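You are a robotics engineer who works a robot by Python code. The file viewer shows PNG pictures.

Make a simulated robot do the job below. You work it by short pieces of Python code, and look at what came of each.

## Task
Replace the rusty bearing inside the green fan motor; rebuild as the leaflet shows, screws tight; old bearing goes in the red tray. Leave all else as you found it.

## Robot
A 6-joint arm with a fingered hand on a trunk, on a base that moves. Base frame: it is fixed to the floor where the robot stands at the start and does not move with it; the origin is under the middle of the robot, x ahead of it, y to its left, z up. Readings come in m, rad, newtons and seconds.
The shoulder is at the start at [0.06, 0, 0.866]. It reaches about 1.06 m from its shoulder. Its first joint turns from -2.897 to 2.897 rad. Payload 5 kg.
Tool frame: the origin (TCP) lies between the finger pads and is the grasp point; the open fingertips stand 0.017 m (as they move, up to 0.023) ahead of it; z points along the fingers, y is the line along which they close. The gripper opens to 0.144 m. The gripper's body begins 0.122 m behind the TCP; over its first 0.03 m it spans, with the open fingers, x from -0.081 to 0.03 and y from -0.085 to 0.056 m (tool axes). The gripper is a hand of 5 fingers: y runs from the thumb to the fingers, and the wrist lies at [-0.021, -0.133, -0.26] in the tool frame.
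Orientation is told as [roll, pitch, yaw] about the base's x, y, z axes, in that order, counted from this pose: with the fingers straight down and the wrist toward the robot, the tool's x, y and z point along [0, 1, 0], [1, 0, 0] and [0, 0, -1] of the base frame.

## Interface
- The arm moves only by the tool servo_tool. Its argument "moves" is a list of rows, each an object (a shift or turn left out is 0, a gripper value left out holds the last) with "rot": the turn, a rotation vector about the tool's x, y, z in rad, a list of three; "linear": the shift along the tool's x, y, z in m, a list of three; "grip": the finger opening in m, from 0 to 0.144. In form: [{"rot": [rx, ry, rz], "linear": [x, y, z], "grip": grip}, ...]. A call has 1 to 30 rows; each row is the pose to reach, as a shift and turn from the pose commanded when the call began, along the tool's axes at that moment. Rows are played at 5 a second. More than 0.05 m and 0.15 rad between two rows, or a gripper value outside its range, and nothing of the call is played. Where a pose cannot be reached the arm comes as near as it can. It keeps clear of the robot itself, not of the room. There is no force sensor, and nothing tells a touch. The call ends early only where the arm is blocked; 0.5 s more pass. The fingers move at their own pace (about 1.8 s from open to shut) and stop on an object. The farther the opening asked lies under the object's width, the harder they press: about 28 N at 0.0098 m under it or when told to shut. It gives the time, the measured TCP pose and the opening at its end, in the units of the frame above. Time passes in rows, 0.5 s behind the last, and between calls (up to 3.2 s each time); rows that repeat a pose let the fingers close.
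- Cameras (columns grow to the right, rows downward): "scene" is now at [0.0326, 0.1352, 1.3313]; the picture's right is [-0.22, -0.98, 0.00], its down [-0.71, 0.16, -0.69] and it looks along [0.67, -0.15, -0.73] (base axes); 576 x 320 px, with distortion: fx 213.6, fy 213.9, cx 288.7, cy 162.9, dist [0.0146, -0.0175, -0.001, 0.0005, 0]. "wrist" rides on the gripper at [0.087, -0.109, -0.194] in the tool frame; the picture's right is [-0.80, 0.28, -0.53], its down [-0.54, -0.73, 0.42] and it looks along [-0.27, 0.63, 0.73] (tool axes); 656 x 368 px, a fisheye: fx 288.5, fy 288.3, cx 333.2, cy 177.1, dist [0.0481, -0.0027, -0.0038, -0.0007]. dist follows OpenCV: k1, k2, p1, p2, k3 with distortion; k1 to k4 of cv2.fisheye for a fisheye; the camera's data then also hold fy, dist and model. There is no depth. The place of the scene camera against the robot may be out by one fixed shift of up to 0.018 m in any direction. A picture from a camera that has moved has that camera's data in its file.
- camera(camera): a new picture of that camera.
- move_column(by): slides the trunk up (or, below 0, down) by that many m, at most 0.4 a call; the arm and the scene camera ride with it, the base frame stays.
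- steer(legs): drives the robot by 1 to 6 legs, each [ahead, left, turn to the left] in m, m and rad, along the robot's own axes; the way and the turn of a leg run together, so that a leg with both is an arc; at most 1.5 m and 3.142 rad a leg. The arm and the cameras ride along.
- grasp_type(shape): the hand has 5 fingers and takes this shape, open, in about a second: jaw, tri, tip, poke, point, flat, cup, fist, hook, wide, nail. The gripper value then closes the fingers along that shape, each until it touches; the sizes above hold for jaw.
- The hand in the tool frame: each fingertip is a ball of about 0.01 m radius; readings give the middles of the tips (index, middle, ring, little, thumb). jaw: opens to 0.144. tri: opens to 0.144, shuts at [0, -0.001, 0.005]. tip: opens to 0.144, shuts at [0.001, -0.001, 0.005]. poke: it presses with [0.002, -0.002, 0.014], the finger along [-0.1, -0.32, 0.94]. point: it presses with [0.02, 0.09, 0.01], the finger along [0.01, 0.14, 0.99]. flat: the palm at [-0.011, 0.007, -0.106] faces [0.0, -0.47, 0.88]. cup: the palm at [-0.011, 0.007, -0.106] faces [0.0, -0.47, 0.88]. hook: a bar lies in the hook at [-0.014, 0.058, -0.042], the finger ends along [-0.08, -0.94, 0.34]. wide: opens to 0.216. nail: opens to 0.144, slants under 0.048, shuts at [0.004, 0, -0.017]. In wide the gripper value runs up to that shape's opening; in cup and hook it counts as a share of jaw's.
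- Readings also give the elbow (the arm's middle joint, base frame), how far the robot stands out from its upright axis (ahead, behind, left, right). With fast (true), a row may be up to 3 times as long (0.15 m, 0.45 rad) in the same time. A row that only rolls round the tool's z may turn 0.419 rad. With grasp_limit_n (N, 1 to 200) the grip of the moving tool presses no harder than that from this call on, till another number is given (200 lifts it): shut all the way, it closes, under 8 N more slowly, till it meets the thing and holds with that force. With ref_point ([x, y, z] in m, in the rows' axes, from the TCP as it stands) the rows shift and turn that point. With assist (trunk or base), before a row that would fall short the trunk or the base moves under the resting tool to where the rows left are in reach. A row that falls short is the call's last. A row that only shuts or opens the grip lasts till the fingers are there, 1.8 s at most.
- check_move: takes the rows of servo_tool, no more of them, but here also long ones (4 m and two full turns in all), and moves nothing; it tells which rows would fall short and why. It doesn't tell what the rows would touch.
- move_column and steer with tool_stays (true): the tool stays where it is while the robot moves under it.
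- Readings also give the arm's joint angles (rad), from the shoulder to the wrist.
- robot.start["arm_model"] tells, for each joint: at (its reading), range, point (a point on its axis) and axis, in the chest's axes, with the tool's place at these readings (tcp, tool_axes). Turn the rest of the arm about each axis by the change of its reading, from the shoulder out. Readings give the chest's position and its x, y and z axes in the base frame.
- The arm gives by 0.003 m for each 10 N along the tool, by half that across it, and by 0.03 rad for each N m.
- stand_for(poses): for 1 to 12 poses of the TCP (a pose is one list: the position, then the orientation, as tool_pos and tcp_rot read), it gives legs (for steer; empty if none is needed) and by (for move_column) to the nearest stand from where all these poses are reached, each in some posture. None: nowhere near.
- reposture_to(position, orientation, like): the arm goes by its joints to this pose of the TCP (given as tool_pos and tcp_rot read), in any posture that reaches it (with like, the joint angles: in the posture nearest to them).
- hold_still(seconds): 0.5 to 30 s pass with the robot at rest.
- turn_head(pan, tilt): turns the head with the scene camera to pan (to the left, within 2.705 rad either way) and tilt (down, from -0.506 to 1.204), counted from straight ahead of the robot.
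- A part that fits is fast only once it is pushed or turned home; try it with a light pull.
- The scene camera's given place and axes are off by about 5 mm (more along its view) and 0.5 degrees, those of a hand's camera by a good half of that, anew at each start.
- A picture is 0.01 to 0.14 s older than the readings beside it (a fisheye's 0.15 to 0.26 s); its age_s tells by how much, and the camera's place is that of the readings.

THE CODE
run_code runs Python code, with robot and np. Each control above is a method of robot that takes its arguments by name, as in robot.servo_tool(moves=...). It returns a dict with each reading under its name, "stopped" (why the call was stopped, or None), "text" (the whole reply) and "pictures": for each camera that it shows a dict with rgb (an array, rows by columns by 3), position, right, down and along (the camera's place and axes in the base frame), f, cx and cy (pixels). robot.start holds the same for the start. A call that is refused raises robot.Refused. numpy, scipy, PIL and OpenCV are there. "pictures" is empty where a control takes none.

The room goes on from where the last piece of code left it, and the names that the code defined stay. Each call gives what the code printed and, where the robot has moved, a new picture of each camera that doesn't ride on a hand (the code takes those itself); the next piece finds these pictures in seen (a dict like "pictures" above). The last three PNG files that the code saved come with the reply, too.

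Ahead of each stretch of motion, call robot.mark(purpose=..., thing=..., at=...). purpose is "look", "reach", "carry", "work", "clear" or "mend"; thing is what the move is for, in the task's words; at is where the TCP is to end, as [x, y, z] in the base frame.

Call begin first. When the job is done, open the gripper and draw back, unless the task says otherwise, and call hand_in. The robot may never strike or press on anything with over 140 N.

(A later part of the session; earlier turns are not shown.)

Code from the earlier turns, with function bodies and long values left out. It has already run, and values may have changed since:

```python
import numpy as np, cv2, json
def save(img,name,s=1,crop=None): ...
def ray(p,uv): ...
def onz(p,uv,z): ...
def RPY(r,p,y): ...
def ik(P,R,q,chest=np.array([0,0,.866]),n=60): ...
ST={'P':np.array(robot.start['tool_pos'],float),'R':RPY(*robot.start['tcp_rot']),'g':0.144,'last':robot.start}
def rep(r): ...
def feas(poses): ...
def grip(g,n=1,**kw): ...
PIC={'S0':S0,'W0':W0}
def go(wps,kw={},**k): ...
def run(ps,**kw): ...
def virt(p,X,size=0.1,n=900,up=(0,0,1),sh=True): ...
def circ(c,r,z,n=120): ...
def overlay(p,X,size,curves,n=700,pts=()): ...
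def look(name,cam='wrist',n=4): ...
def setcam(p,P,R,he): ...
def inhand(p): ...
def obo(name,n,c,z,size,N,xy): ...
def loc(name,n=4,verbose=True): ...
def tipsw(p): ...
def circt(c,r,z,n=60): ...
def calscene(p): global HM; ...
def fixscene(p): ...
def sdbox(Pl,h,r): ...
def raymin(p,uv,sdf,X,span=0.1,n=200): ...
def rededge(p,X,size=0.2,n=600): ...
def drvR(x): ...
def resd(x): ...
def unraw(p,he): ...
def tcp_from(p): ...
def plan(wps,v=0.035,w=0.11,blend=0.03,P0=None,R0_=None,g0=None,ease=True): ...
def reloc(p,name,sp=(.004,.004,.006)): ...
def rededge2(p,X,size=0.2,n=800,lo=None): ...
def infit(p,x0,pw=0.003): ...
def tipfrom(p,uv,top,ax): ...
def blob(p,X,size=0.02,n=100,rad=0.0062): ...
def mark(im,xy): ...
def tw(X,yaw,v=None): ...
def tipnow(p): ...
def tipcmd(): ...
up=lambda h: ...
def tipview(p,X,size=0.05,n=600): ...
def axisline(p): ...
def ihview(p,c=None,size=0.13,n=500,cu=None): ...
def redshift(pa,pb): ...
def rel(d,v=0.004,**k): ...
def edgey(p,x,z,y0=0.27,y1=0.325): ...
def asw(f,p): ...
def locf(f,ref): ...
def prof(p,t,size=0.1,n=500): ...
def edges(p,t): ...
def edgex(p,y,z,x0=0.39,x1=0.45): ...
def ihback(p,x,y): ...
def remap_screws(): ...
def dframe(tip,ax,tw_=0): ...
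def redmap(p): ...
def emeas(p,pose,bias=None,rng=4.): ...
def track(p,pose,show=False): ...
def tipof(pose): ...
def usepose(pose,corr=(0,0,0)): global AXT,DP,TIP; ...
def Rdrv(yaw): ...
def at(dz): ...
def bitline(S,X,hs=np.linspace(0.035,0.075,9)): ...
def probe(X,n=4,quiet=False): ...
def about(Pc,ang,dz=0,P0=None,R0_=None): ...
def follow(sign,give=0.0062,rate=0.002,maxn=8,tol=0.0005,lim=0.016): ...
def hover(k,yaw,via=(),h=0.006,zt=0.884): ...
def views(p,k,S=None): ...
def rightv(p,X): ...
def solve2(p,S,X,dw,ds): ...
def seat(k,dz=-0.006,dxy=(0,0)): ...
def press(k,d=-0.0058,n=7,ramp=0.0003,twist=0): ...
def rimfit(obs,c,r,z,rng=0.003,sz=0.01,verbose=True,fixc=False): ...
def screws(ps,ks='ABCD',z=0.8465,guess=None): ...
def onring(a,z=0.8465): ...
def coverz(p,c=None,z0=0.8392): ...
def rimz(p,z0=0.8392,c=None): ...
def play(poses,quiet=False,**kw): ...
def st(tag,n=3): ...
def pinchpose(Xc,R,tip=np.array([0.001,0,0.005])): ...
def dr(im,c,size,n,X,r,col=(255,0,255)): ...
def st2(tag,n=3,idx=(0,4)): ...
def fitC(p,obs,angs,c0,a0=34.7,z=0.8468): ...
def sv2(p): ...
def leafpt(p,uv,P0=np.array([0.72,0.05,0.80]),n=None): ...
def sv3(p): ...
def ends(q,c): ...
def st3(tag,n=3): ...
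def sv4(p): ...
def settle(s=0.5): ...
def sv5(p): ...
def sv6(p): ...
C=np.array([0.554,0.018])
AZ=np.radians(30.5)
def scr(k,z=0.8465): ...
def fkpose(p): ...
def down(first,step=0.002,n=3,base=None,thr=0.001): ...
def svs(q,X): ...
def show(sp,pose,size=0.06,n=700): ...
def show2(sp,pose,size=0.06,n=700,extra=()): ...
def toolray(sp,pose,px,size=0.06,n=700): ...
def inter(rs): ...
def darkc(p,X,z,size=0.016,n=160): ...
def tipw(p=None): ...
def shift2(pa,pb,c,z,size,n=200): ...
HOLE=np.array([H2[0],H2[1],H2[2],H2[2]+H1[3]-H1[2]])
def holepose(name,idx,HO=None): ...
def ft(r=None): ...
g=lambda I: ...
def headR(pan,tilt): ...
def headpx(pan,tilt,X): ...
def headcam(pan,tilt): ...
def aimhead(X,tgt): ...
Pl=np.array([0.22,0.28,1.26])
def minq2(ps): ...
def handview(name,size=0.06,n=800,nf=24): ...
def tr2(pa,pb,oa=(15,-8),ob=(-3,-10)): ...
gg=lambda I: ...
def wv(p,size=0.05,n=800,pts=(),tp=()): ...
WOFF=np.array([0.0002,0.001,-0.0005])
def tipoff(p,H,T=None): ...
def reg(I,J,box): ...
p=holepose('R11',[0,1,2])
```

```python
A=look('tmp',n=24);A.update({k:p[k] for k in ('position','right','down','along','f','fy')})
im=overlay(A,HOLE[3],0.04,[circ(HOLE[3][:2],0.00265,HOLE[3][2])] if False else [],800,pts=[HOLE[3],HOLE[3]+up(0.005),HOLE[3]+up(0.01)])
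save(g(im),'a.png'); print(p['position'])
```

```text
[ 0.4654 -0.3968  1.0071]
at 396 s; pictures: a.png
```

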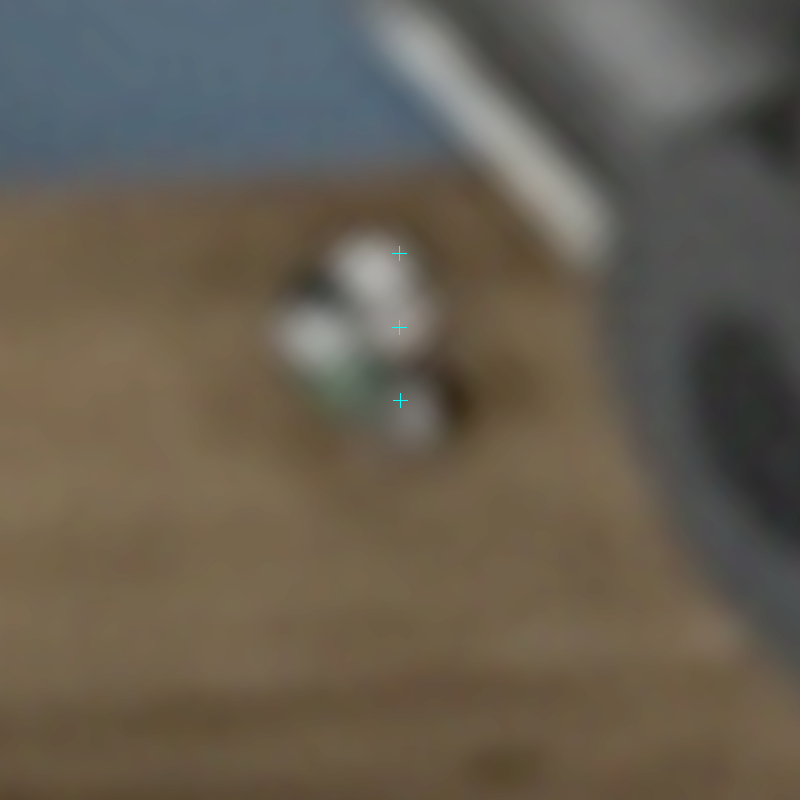

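```python
print(C,np.degrees(AZ),[scr(k) for k in 'ABCD'])
NP2=np.array([0.007,0,-0.004])
Rc=RPY(0.0,0,AZ);Xs=scr('C',0.8392)
Pc=pinchpose(Xs,Rc,NP2)
wps=[((0.65,-0.41,1.06),RPY(0.03,-0.25,0.35),0.021),((0.615,-0.12,1.10),RPY(0,-0.05,0.5)),(Pc+up(0.15),Rc),(Pc+up(0.03),Rc,None,0.025)]
ps=plan(wps,v=0.04,blend=0.05);print(len(ps),feas(ps))
print(np.round([p_[0] for p_ in ps],3))
for y in (2.1,-1.04):
    print(ik(scr('D',0.84),RPY(0,0,y),np.array([0,0.3,0,1.5,0,1.2,-y])))
robot.mark(purpose='reach',thing='far-right screw of the motor cover',at=[float(v) for v in Pc])
r=run(ps);settle();print(ft())
p=loc('C1');save(p['rgb'],'w.png',2)
save(overlay(p,scr('C'),0.08,[circ(C,0.1074,0.8392,400),circ(C,0.087,0.8392,400)],800,pts=[scr('C')]),'a.png')
```

```text
[0.554 0.018] 30.5 [array([0.5047, 0.1018, 0.8465]), array([ 0.4702, -0.0313,  0.8465]), array([ 0.6033, -0.0658,  0.8465]), array([0.6378, 0.0673, 0.8465])]
23 (np.float64(8.283677341115388e-06), np.float64(0.03541961314909766), np.float64(0.19143755667108375), array([ 0.3389,  0.0781,  0.    ,  1.8103,  0.3406,  1.0588, -1.4633]))
[[ 0.654 -0.419  0.891]
 [ 0.653 -0.417  0.929]
 [ 0.652 -0.415  0.967]
 [ 0.651 -0.413  1.005]
 [ 0.65  -0.406  1.039]
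 [ 0.647 -0.385  1.059]
 [ 0.643 -0.351  1.068]
 [ 0.638 -0.314  1.073]
 [ 0.634 -0.276  1.078]
 [ 0.629 -0.239  1.084]
 [ 0.625 -0.201  1.089]
 [ 0.62  -0.164  1.094]
 [ 0.616 -0.132  1.089]
 [ 0.613 -0.109  1.069]
 [ 0.61  -0.093  1.035]
 [ 0.609 -0.082  1.007]
 [ 0.608 -0.076  0.979]
 [ 0.607 -0.072  0.951]
 [ 0.607 -0.072  0.924]
 [ 0.607 -0.072  0.9  ]
 [ 0.607 -0.072  0.876]
 [ 0.607 -0.072  0.867]
 [ 0.607 -0.072  0.865]]
(array([ 0.0557,  0.6791,  0.    ,  1.0272, -0.2683,  2.2508, -2.9396]), np.float64(1.1620992476843096e-07), np.float64(0.0688008084097121))
(array([-0.3359,  0.2376,  0.    ,  1.6748, -1.0904,  1.4003,  1.2326]), np.float64(2.7699656881897394e-06), np.float64(0.10900925201294255))
t 401.9 pos [0.6065, -0.0721, 0.8687] rot [0.0, -0.003, 0.536] w 0.0201 | err mm [-0.4 -0.3  3.5] mrad [ 2. -3.  4.] stopped None
[[4.0, 21.6, -15.8], [2.9, -21.3, -16.4]]
C1 21 pose [ 0.608  -0.0734  0.8677] [ 0.0004 -0.0002  0.5364] vs cmd [ 1.1 -1.6  2.5] [0.5 0.  4.1]
at 402 s; pictures: scene, w.png, a.png
```

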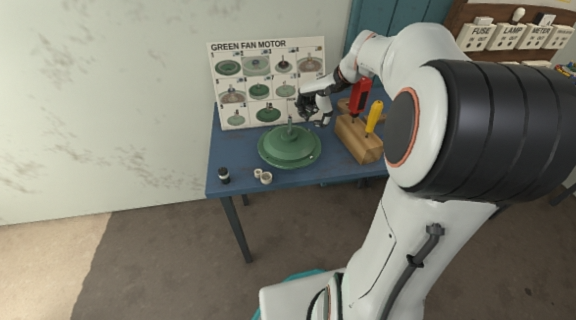

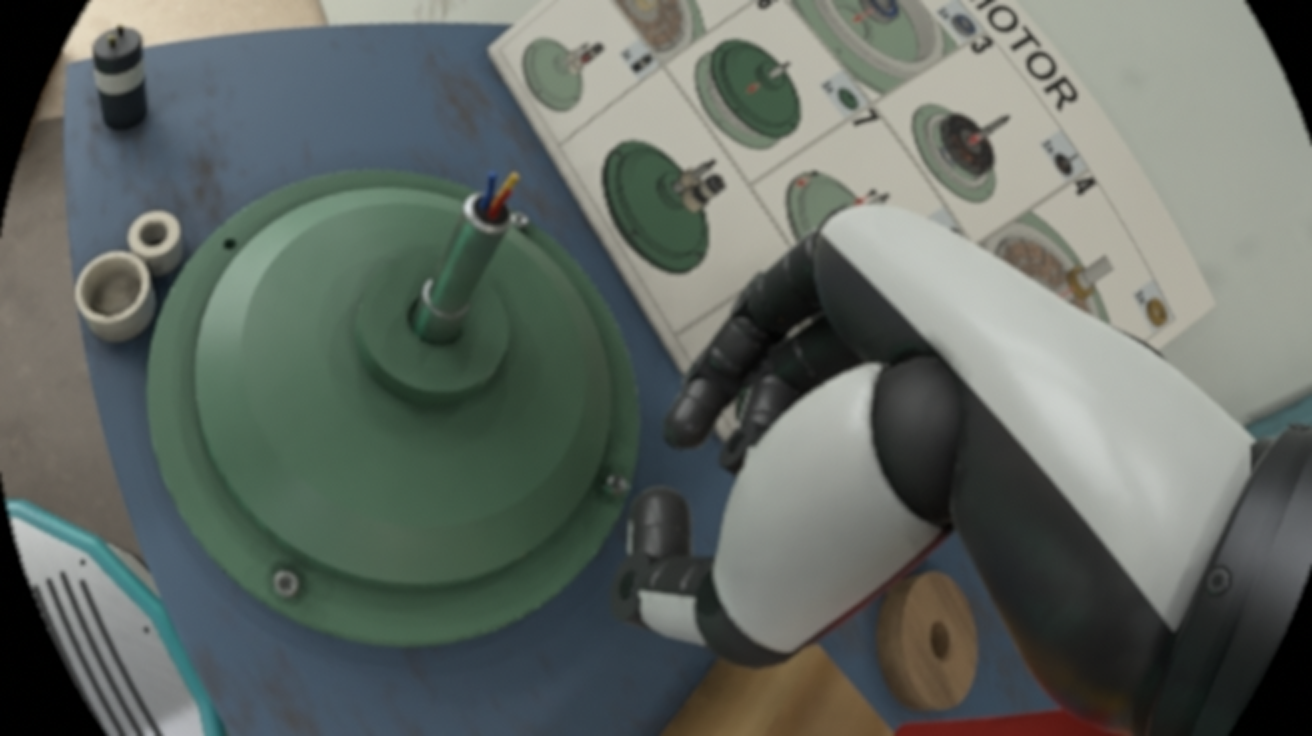

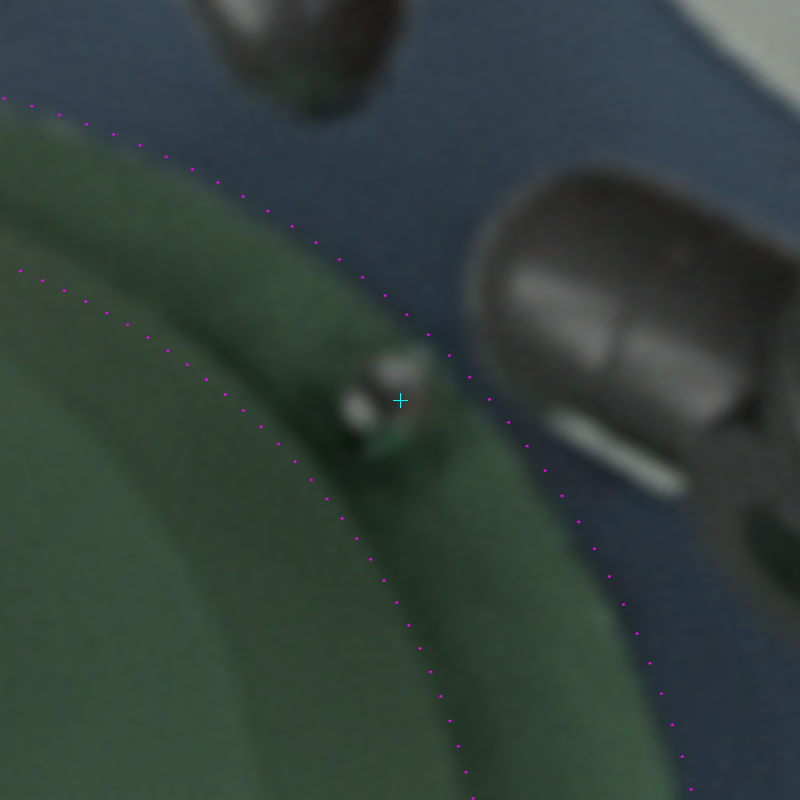

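```python
def headpos(p,X0,px,z=0.846,size=0.08,n=800):
    im,back,fwd=virt(p,X0,size,n);uv=back(*px);return onz(p,uv,z)[0],uv
def intool(p,X): return p['pose'][1].T@(X-p['pose'][0])
Xh,uv1=headpos(p,scr('C'),(381,392));print(Xh,intool(p,Xh)*1000)
want=np.array([0.007,0.0005,0.0]) # head top level with the TCP: nails ~6 mm over it
d=Xh-(p['pose'][0]+p['pose'][1]@want);print(d)
r=rel(d+up(0.0005),v=0.008);settle()
p=loc('C2');X0=Xh.copy()
save(overlay(p,X0,0.06,[],800,pts=[X0,p['pose'][0]+p['pose'][1]@want]),'a.png');print(intool(p,X0)*1000)
```

```text
[ 0.6047 -0.064   0.846 ] [ 9.7065  1.9231 21.6553]
[-0.0002  0.0031 -0.0217]
t 403.5 pos [0.6073, -0.0692, 0.8453] rot [0.001, 0.0, 0.538] w 0.0201 | err mm [ 0.6 -0.5  1.3] mrad [1. 1. 6.] stopped None
C2 20 pose [ 0.6079 -0.0702  0.8452] [0.0009 0.001  0.5376] vs cmd [ 1.2 -1.4  1.2] [0.3 1.3 5.3]
[ 6.9047  0.393  -0.7688]
at 404 s; pictures: scene, a.png
```

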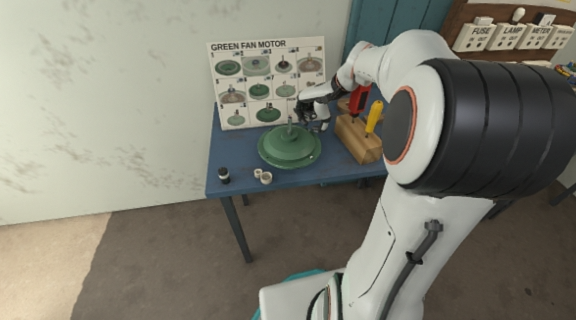

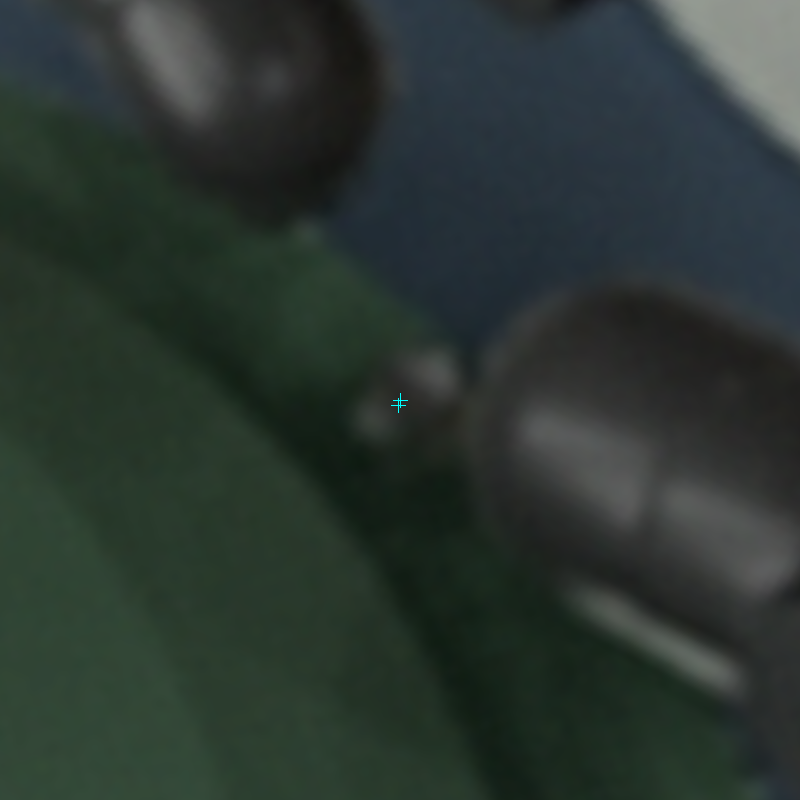

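```python
print(ST['P'])
r=rel((0,0,-0.0112),v=0.005);settle();print(ft())
p=loc('C3');print(intool(p,X0)*1000)
a=wv(p,0.06,pts=[X0])
r=grip(0.0,grasp_limit_n=5);settle();print(ft())
p=loc('C4');print(intool(p,X0)*1000)
save(np.hstack([a,wv(p,0.06,pts=[X0])]),'a.png')
```

```text
[ 0.6067 -0.0687  0.844 ]
t 405.5 pos [0.6069, -0.0679, 0.8345] rot [0.001, -0.002, 0.536] w 0.0202 | err mm [0.2 0.8 1.7] mrad [ 2. -1.  4.] stopped None
[[4.1, 21.3, -16.4], [2.9, -21.3, -16.4]]
C3 21 pose [ 0.6075 -0.0694  0.8341] [0.0004 0.0003 0.5373] vs cmd [ 0.8 -0.7  1.3] [0.2 0.5 5. ]
[  6.089    0.3293 -11.898 ]
t 407.3 pos [0.6069, -0.068, 0.8343] rot [0.001, 0.0, 0.536] w 0.0049 | err mm [0.2 0.7 1.5] mrad [1. 1. 4.] stopped None
[[5.0, 9.9, -15.9], [2.8, -13.1, -17.9]]
C4 21 pose [ 0.6076 -0.0697  0.8349] [0.0003 0.0013 0.537 ] vs cmd [ 0.9 -1.   2.1] [-0.4  1.3  4.7]
[  6.3644   0.3732 -11.0946]
at 408 s; pictures: scene, a.png
```

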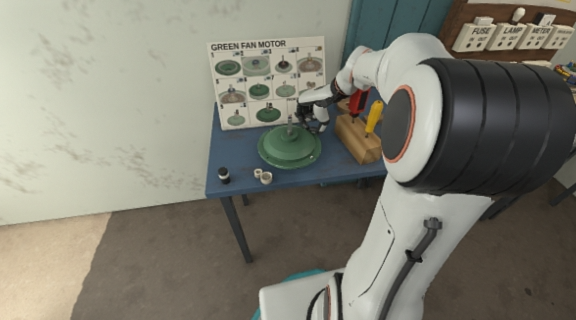

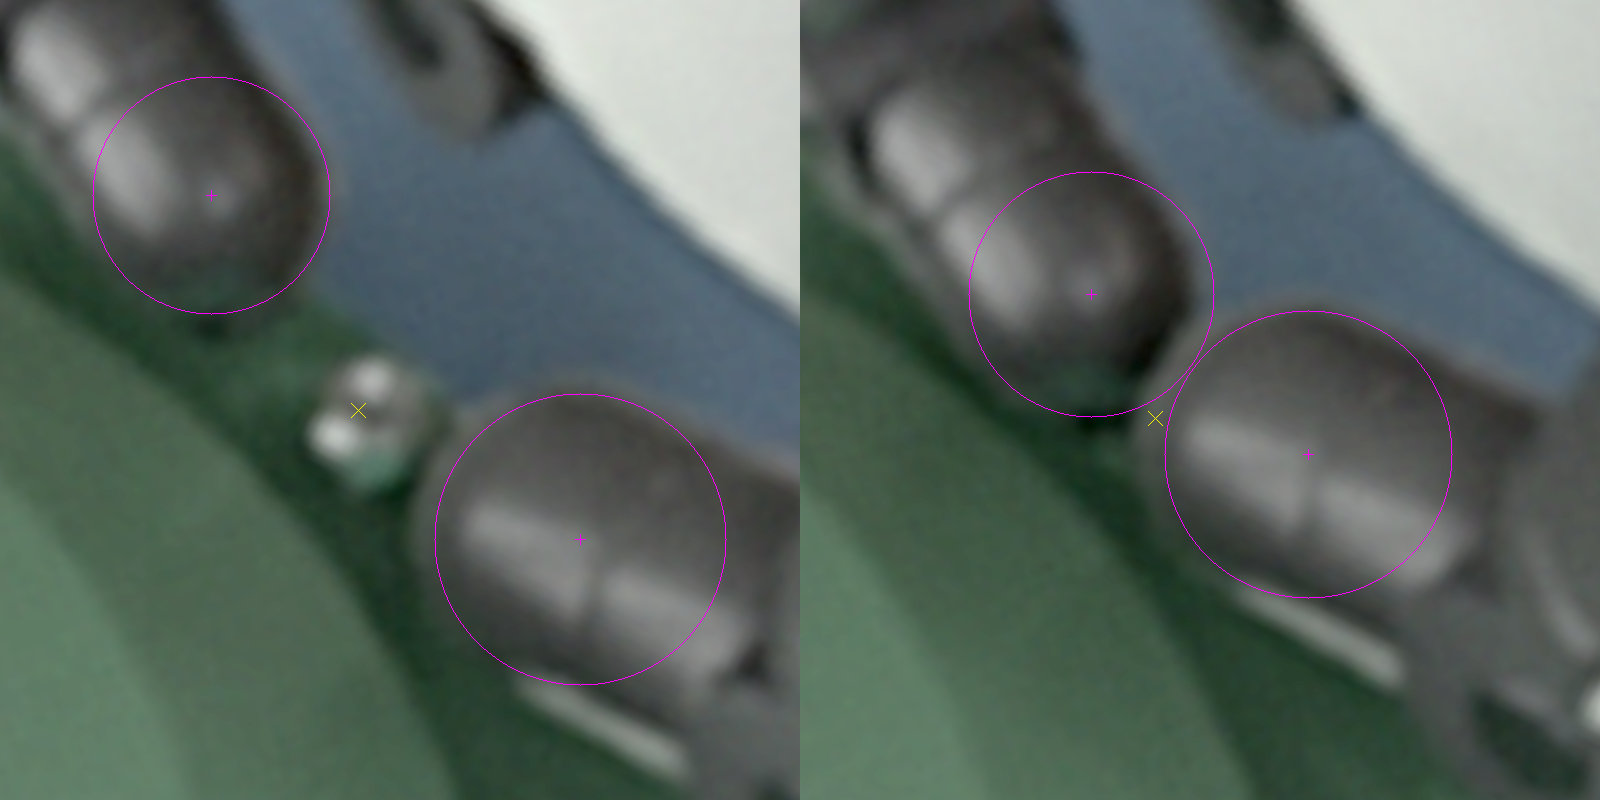

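```python
robot.mark(purpose='carry',thing='far-right screw (to the screw rack)',at=[float(v) for v in HOLE[2]+np.array([0.005,0.002,0])])
r=go([(ST['P']+up(0.012),None,None,0.004),(ST['P']+up(0.04),None,None,0.008)]);settle();print(ft())
p=loc('C5',n=12);save(wv(p,0.08,pts=[np.r_[X0[:2],0.8392]],tp=[(0.006,-0.0058,0.0007)]),'a.png')
```

```text
t 410.0 pos [0.6071, -0.0678, 0.8751] rot [0.001, -0.002, 0.536] w 0.0001 | err mm [0.4 0.9 2.3] mrad [ 2. -1.  4.] stopped None
[[5.5, 8.9, -16.3], [3.2, -12.7, -18.1]]
C5 22 pose [ 0.6075 -0.0685  0.8738] [-0.0002 -0.0003  0.5365] vs cmd [0.8 0.2 0.9] [-0.  -0.3  4.2]
at 410 s; pictures: scene, a.png
```

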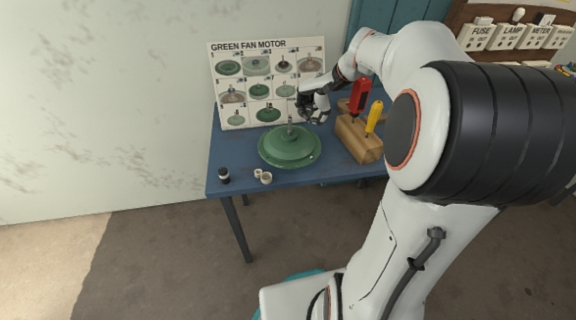

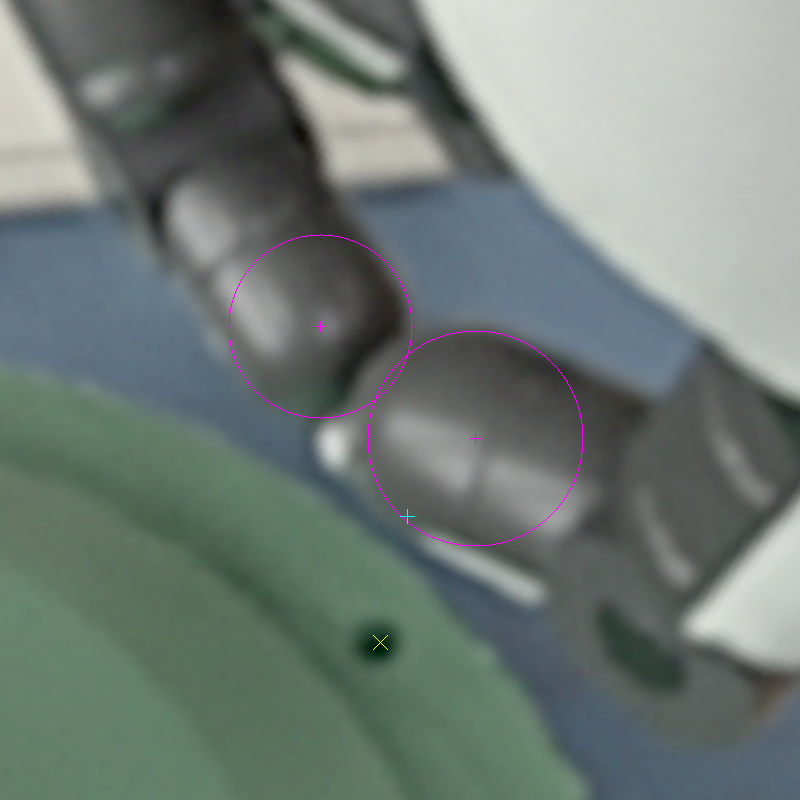

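```python
HC=np.r_[X0[:2],0.8392]
A=look('C5b',n=16)
x0,y0,x1,y1=305,205,365,275
s=fixscene(look('sC5','scene',30));r=ST['last'];s['hp']=(np.array(r['tool_pos']),RPY(*r['tcp_rot']),np.array(r['fingertips']))
a=np.hstack([cv2.resize(g(I[y0:y1,x0:x1].astype(float)),None,fx=10,fy=10,interpolation=cv2.INTER_CUBIC) for I in (PIC['C5']['rgb'],A['rgb'])])
save(a,'a.png');save(g(show2(s,s['hp'],0.12,700)[0]),'b.png')
```

```text
at 410 s; pictures: a.png, b.png
```

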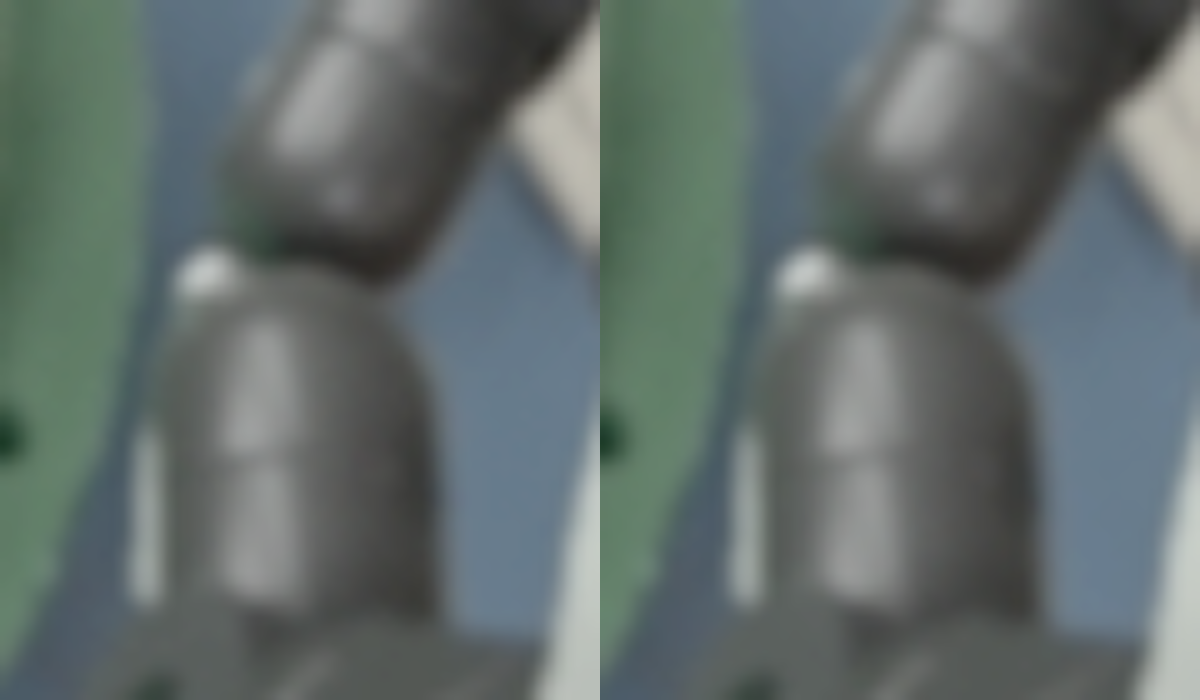

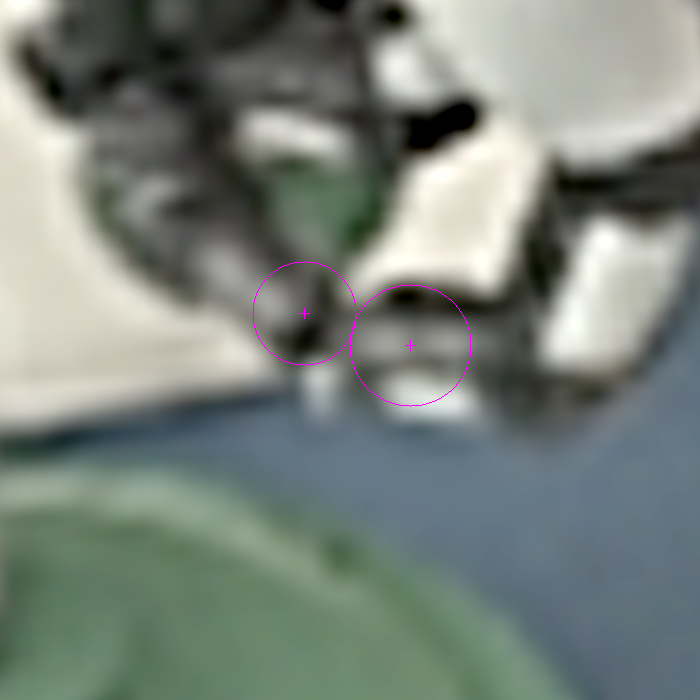

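```python
RlA=RPY(0.3,0.22,0.5);RlB=RPY(0.1,-0.1,1.9)
def lookscrew(tag,first):
    wps=first+[((0.36,0.22,1.22),RPY(0.1,-0.1,1.55)),(Pl,RlB,None,0.025)]
    ps=plan(wps,v=0.04,blend=0.08);print(len(ps),feas(ps),minq2(ps));assert minq2(ps)>-0.39
    robot.mark(purpose='look',thing='screw between the fingertips',at=[float(v) for v in Pl])
    r=run(ps);settle();print(ft())
    b=handview(tag+'B')
    r=go([(Pl,RlA)],w=0.13);settle();print(ft())
    a=handview(tag+'A');save(np.hstack([a,b]),'a.png')
lookscrew('sC',[((0.60,-0.068,1.03),RPY(0,0,0.6))])
```

```text
23 (np.float64(5.619602303643954e-06), np.float64(0.06143401060016812), np.float64(0.11576809805257593), array([-0.5179, -0.1374,  0.    ,  1.0594, -0.2473,  2.6267, -1.9917])) -0.13290722724013457
t 416.1 pos [0.2198, 0.278, 1.2616] rot [0.097, -0.1, 1.899] w 0.0 | err mm [-0.2 -2.   1.6] mrad [ 1. -3. -1.] stopped None
[[5.2, 7.6, -16.2], [2.4, -12.5, -17.3]]
view dir [-0.9504  0.2474  0.1884]
t 419.9 pos [0.2192, 0.277, 1.2607] rot [0.297, 0.218, 0.5] w 0.0 | err mm [-0.8 -3.   0.7] mrad [-2. -3.  1.] stopped None
[[5.2, 7.6, -16.2], [3.3, -12.3, -18.2]]
view dir [0.0889 0.9933 0.0736]
at 420 s; pictures: scene, a.png
```

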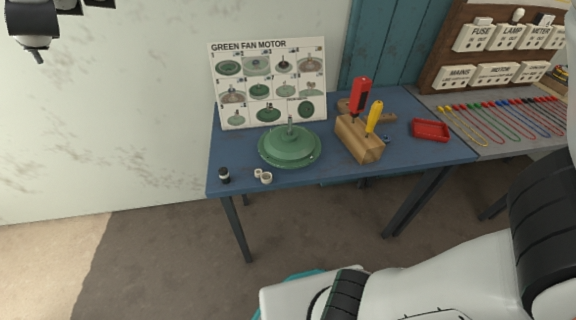

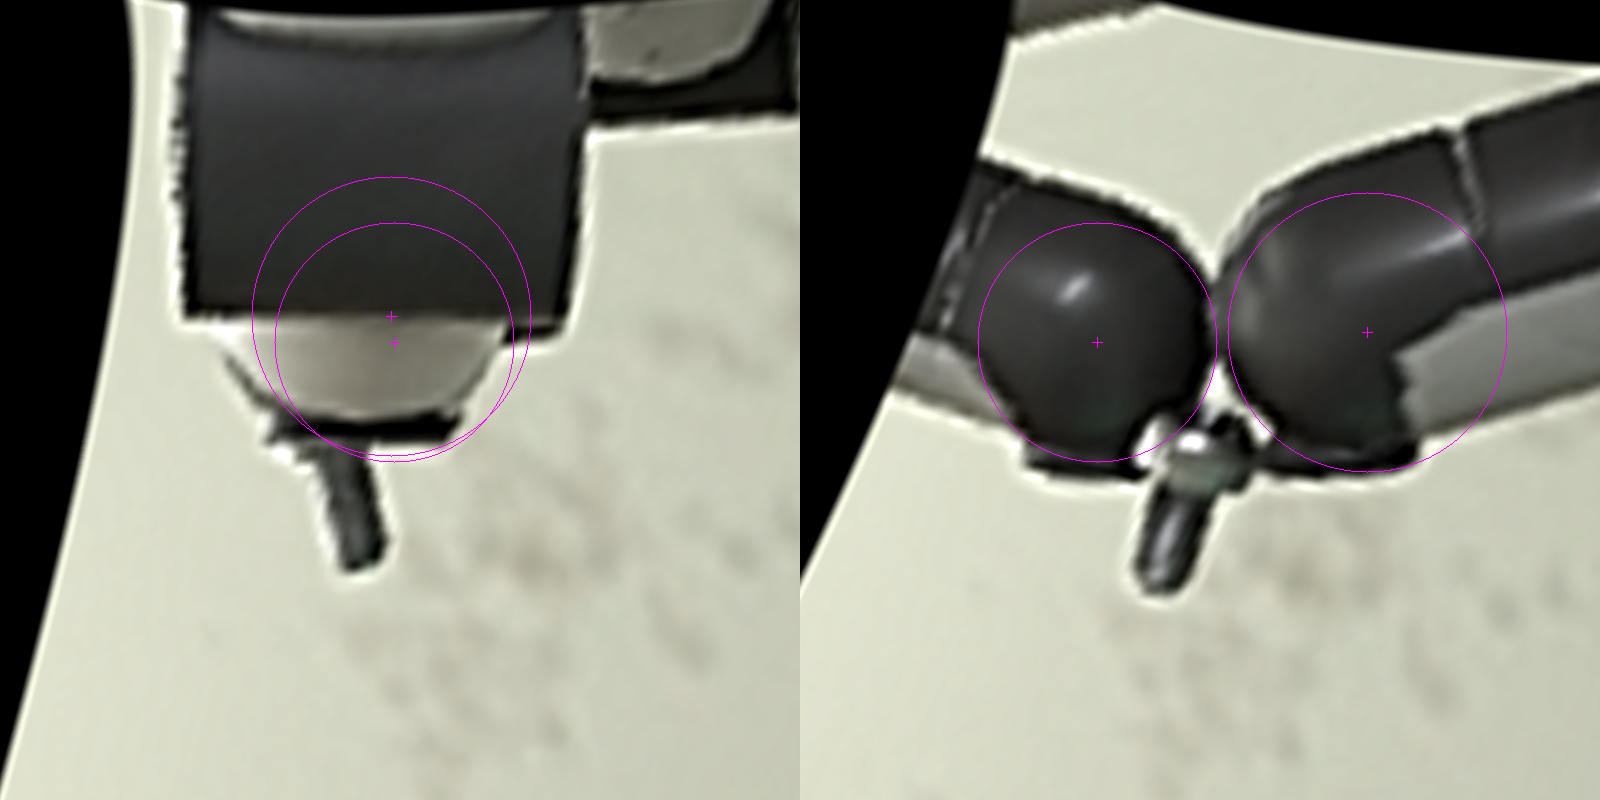

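```python
sa,sb=PIC['sCA'],PIC['sCB']
t=tr2((364,566),(358,586),(-33,-20),(-9,-8));m=tr2((342,468),(386,495),(-33,-20),(-9,-8));u=(t[0]-m[0])/np.linalg.norm(t[0]-m[0]);print(t,m,u)
pw=fkpose(look('sCw',n=12))
TS=t[0];US=u;TSW=TS+WOFF
save(wv(pw,0.05,tp=[TSW,TSW-0.0117*US]),'a.png')
```

```text
(array([0.0045, 0.0024, 0.0025]), [np.float64(0.0003377215676401689), np.float64(0.0003377215676401583)]) (array([ 0.0059, -0.0001, -0.0049]), [np.float64(0.0004463940143369856), np.float64(0.00044639401433698345)]) [-0.1744  0.321   0.9309]
at 420 s; pictures: a.png
```

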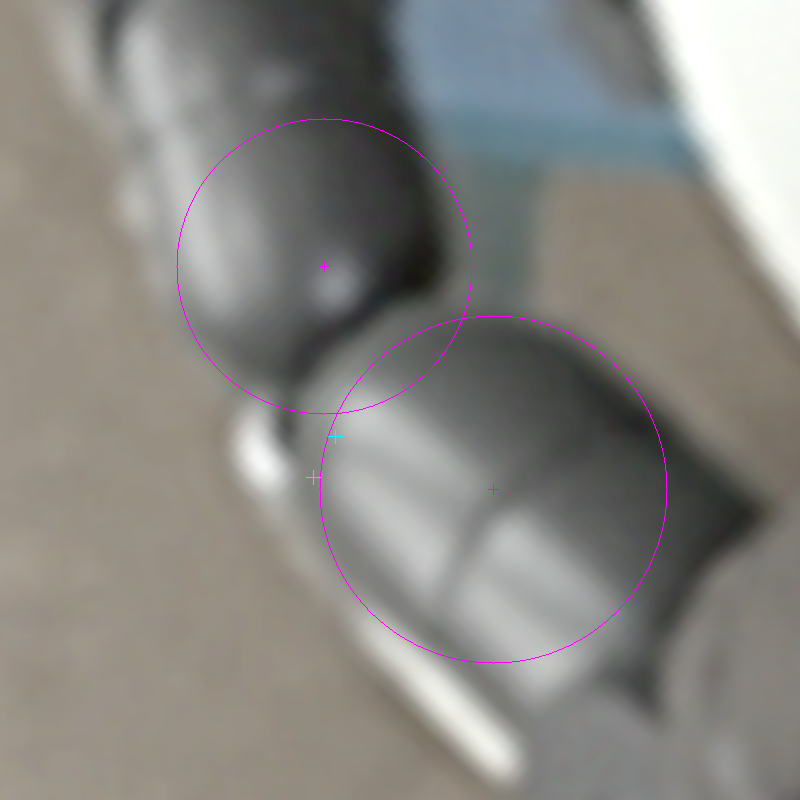

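```python
def screwcurves(T,u):
    e1=np.cross(u,[0,1,0]);e1/=np.linalg.norm(e1);e2=np.cross(u,e1);a=np.linspace(0,2*np.pi,60)[:,None]
    return [T-h*u+r*(np.cos(a)*e1+np.sin(a)*e2) for h,r in ((0,0.0021),(0.010,0.0043),(0.012,0.0042),(0.0133,0.002))]
def wv2(p,T,u,size=0.03,n=600):
    P,Rt=p['pose'];X=P+Rt@np.array([0.006,0.0,-0.008])
    im,back,fwd=virt(p,X,size,n);im=np.ascontiguousarray(g(im))
    if T is not None:
        for cu,col in zip(screwcurves(T,u),((255,255,0),(0,255,255),(255,0,255),(255,0,0))):
            for q in fwd(P+cu@Rt.T): cv2.circle(im,(int(q[0]),int(q[1])),1,col,-1)
    return im
pw=fkpose(look('sCw',n=24))
save(np.hstack([wv2(pw,None,US),wv2(pw,TSW,US),wv2(pw,TSW+np.array([-0.0007,0.0015,0]),US)]),'a.png')
def sv2(s,T,u,off,size=0.06,n=800):
    im,back,fwd=show2(s,s['hp'],size,n);P,Rt,_=s['hp']
    for cu,col in zip(screwcurves(T,u),((255,255,0),(0,255,255),(255,0,255),(255,0,0))):
        for q in fwd(P+cu@Rt.T)+off: cv2.circle(im,(int(q[0]),int(q[1])),1,col,-1)
    return cv2.resize(im[330:680,200:550],None,fx=2,fy=2)
save(np.hstack([sv2(sa,TS,US,(-33,-20)),sv2(sb,TS,US,(-9,-8))]),'b.png')
```

```text
at 420 s; pictures: a.png, b.png
```

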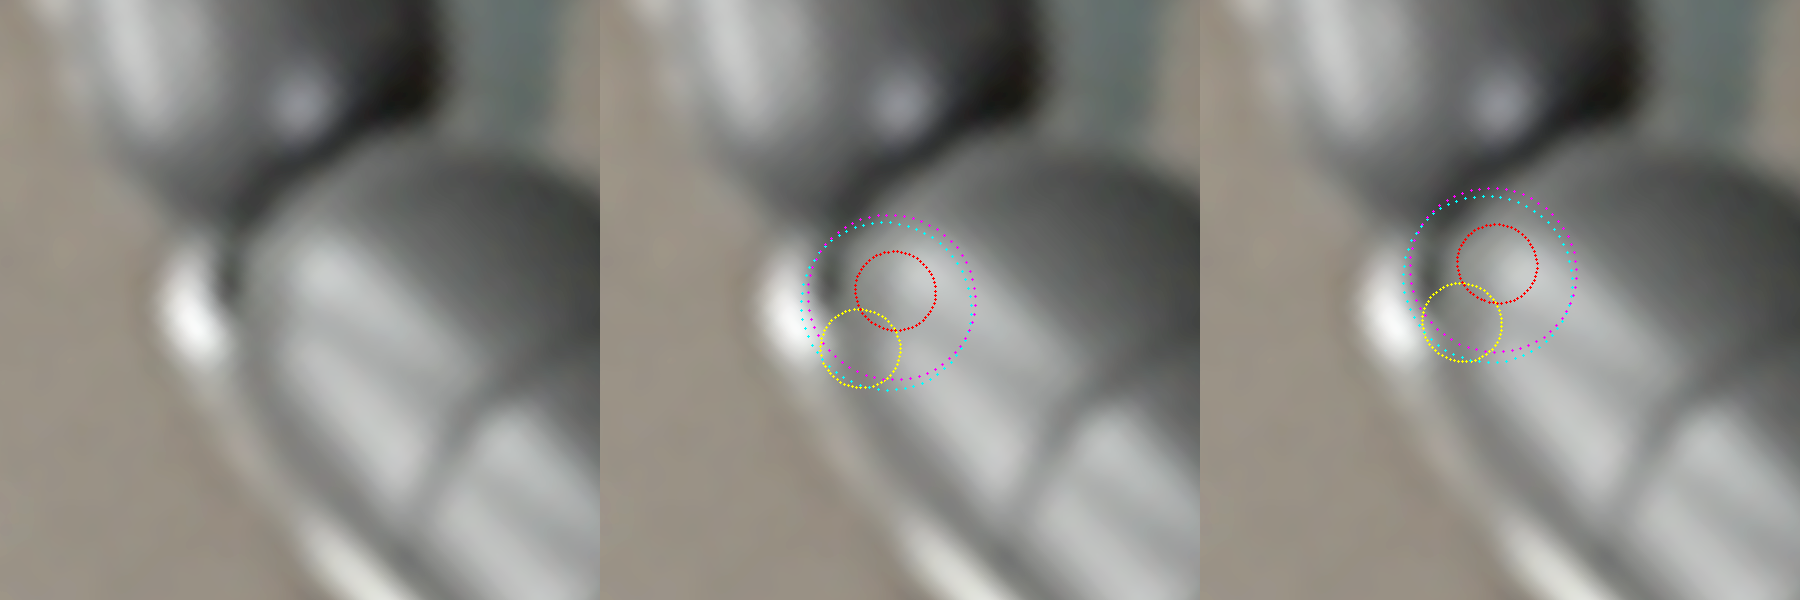

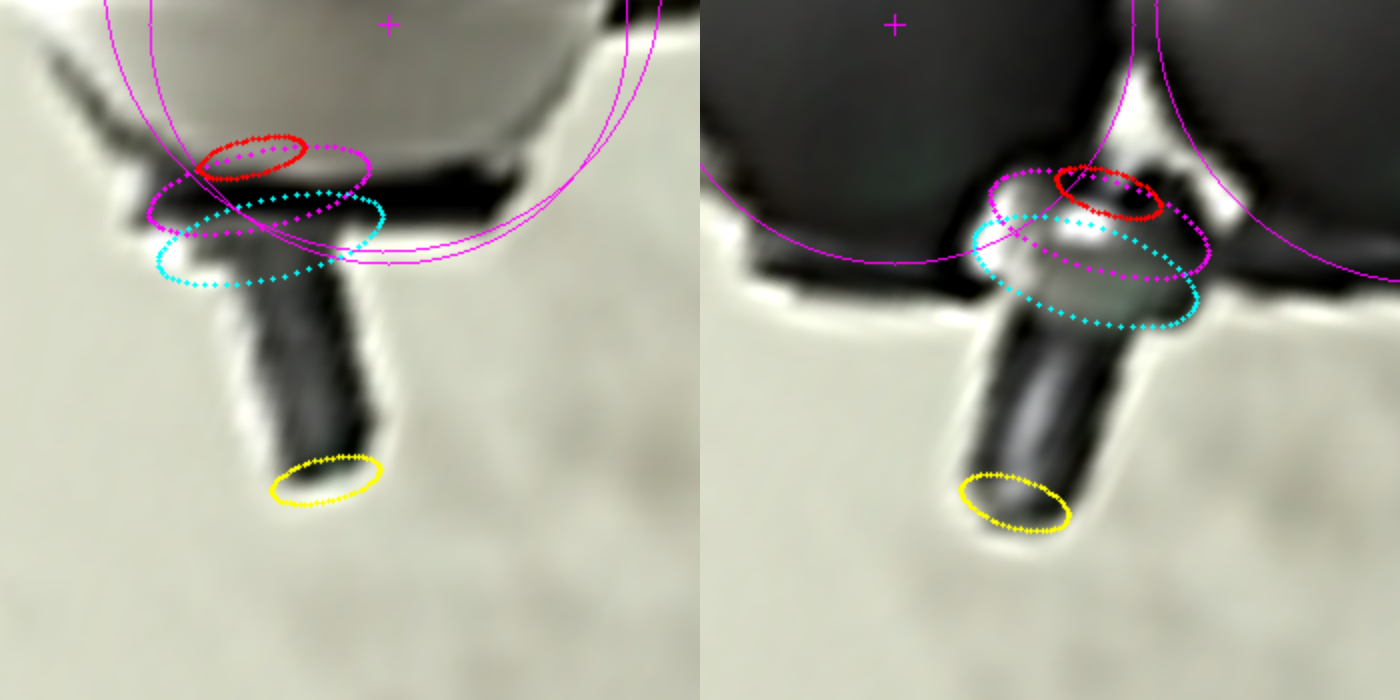

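```python
r=go([(Pl,RlB)],w=0.13);settle();print(ft())
b=handview('sCB2');save(np.hstack([show2(sb,sb['hp'],0.06,800)[0],b]),'a.png')
pw2=fkpose(look('sCw2',n=24))
save(np.hstack([wv2(pw,TSW,US),wv2(pw2,None,US),wv2(pw2,TSW,US)]),'b.png')
```

```text
t 423.7 pos [0.2199, 0.2781, 1.2608] rot [0.099, -0.101, 1.902] w 0.0 | err mm [-0.1 -1.9  0.8] mrad [ 1. -1.  2.] stopped None
[[5.0, 8.4, -15.1], [4.6, -11.8, -16.3]]
view dir [-0.9513  0.2437  0.1888]
at 424 s; pictures: scene, a.png, b.png
```

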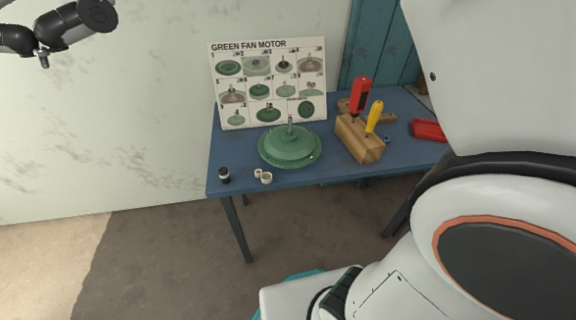

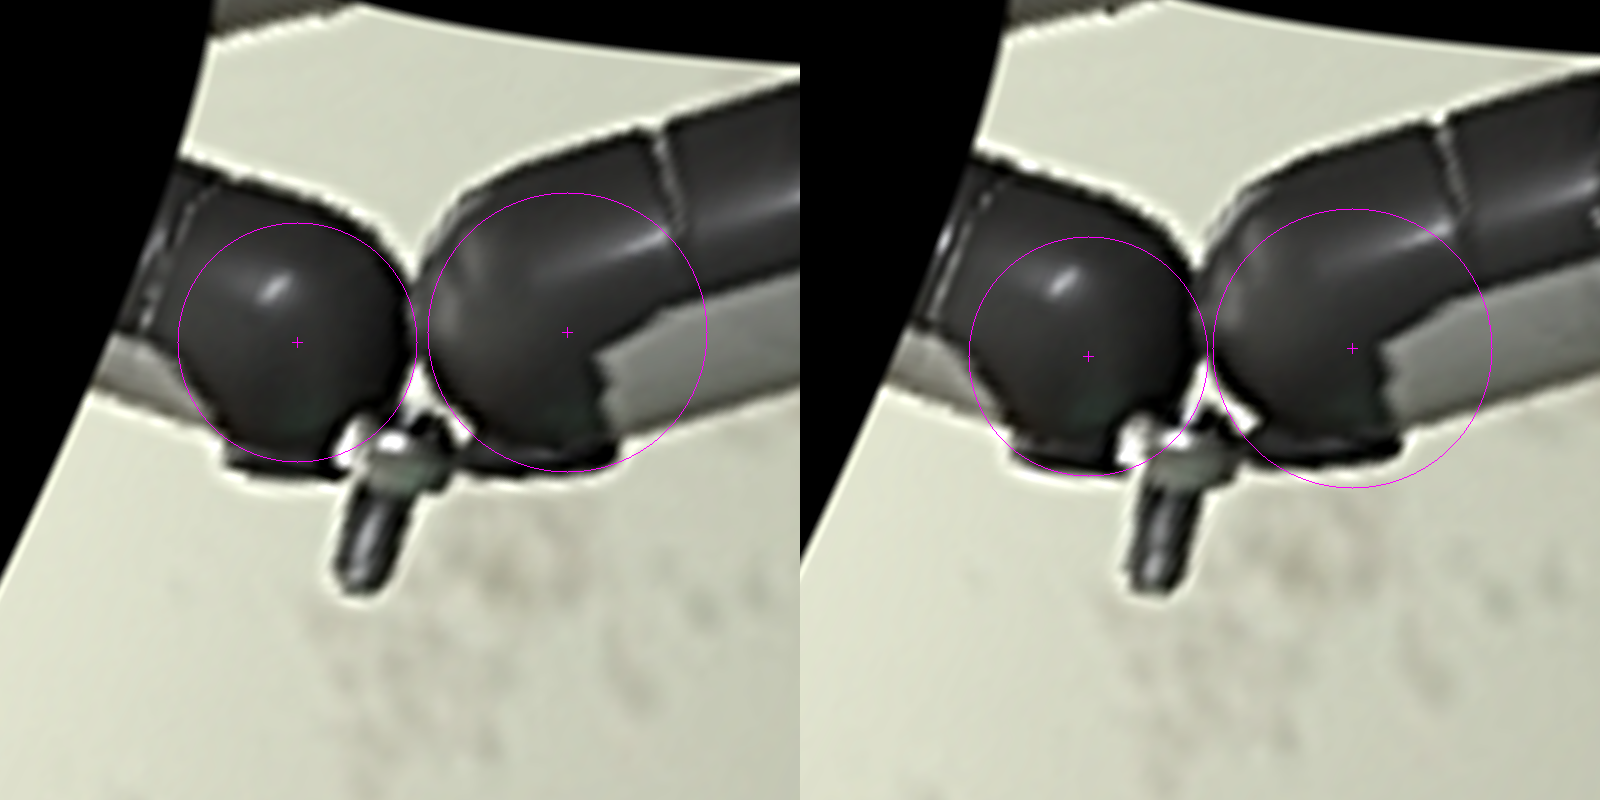

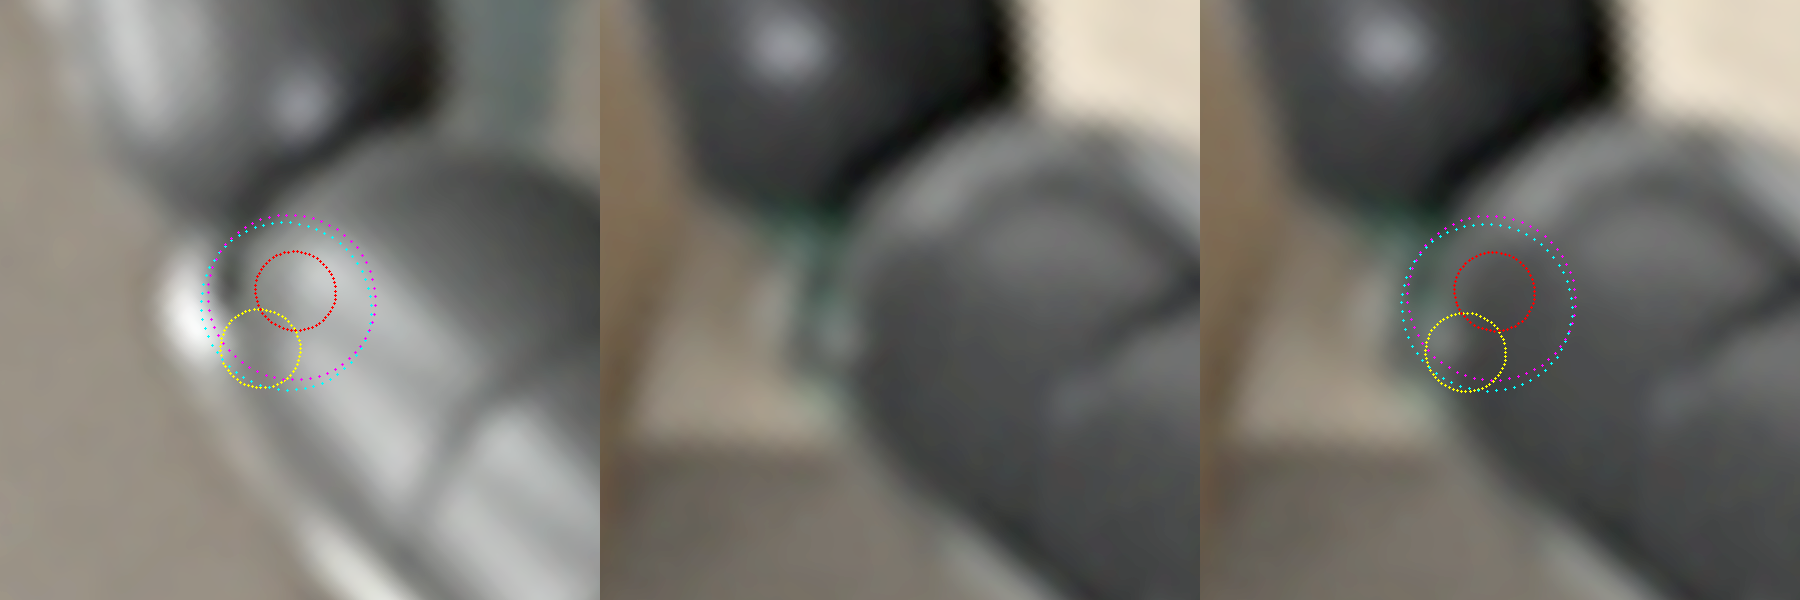

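```python
def frompx(p,px,z,size=0.03,n=600):
    P,Rt=p['pose'];X=P+Rt@np.array([0.006,0.0,-0.008]);im,back,fwd=virt(p,X,size,n)
    o=Rt.T@(p['position']-P);d=Rt.T@ray(p,back(*px))[0];return o+d*(z-o[2])/d[2]
TSW=frompx(pw2,(259,375),0.0025);US=np.array([-0.17,0.22,0.96]);US/=np.linalg.norm(US);print(TSW)
Rk=RPY(0.13,0.16,0.30);print(Rk@US)
Pk=HOLE[2]+up(0.007)-Rk@TSW-np.array([0.0005,-0.0005,0.0008])
wps=[((0.34,0.23,1.23),RPY(0.12,-0.05,1.3)),((0.49,-0.05,1.18),RPY(0.13,0.05,0.7)),((0.62,-0.37,1.07),RPY(0.13,0.15,0.3)),(Pk+up(0.05),Rk),(Pk,Rk,None,0.015)]
ps=plan(wps,v=0.044,w=0.13,blend=0.08);print(len(ps),feas(ps),minq2(ps));assert minq2(ps)>-0.39
robot.mark(purpose='carry',thing='far-right screw (to the screw rack)',at=[float(v) for v in Pk-up(0.012)])
r=run(ps);settle();print(ft())
p=holepose('R12',[0,1]);d=tipoff(p,HOLE[2])
save(wv(p,0.1,pts=HOLE,tp=[TSW]),'a.png')
A=look('tmp',n=20);p['rgb']=A['rgb']
save(np.hstack([wv2(p,None,US),wv2(p,TSW,US)]),'b.png')
```

```text
[0.0055 0.0025 0.0025]
[ 0.0723 -0.0238 -0.9971]
30 (np.float64(0.29651913284921894), np.float64(0.000566145448339387), np.float64(0.39954729117851495), array([ 0.7438,  1.5439,  0.    ,  0.0349, -0.714 ,  2.8166, -1.9362])) -0.17711943178179762
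Traceback (most recent call last):
  File "code213", line 10, in <module>
    r=run(ps);settle();print(ft())
  File "code8", line 9, in run
    assert 'every row is in reach' in c,c['text']
           ^^^^^^^^^^^^^^^^^^^^^^^^^^^^
AssertionError: would fall short: row 19, 20, 21, 22, 23, 24 (row 19: the arm is stretched; short by 0.044 m and 0.052 rad; another posture of the arm reaches the last pose; with assist the robot looks for a place from which the rows are in reach)
fingertips at the last pose, as now bent (base frame): [[0.66, -0.393, 0.847], [0.663, -0.418, 0.906], [0.669, -0.442, 0.915], [0.673, -0.458, 0.921], [0.641, -0.4, 0.852]]
at 424 s; pictures: scene
```

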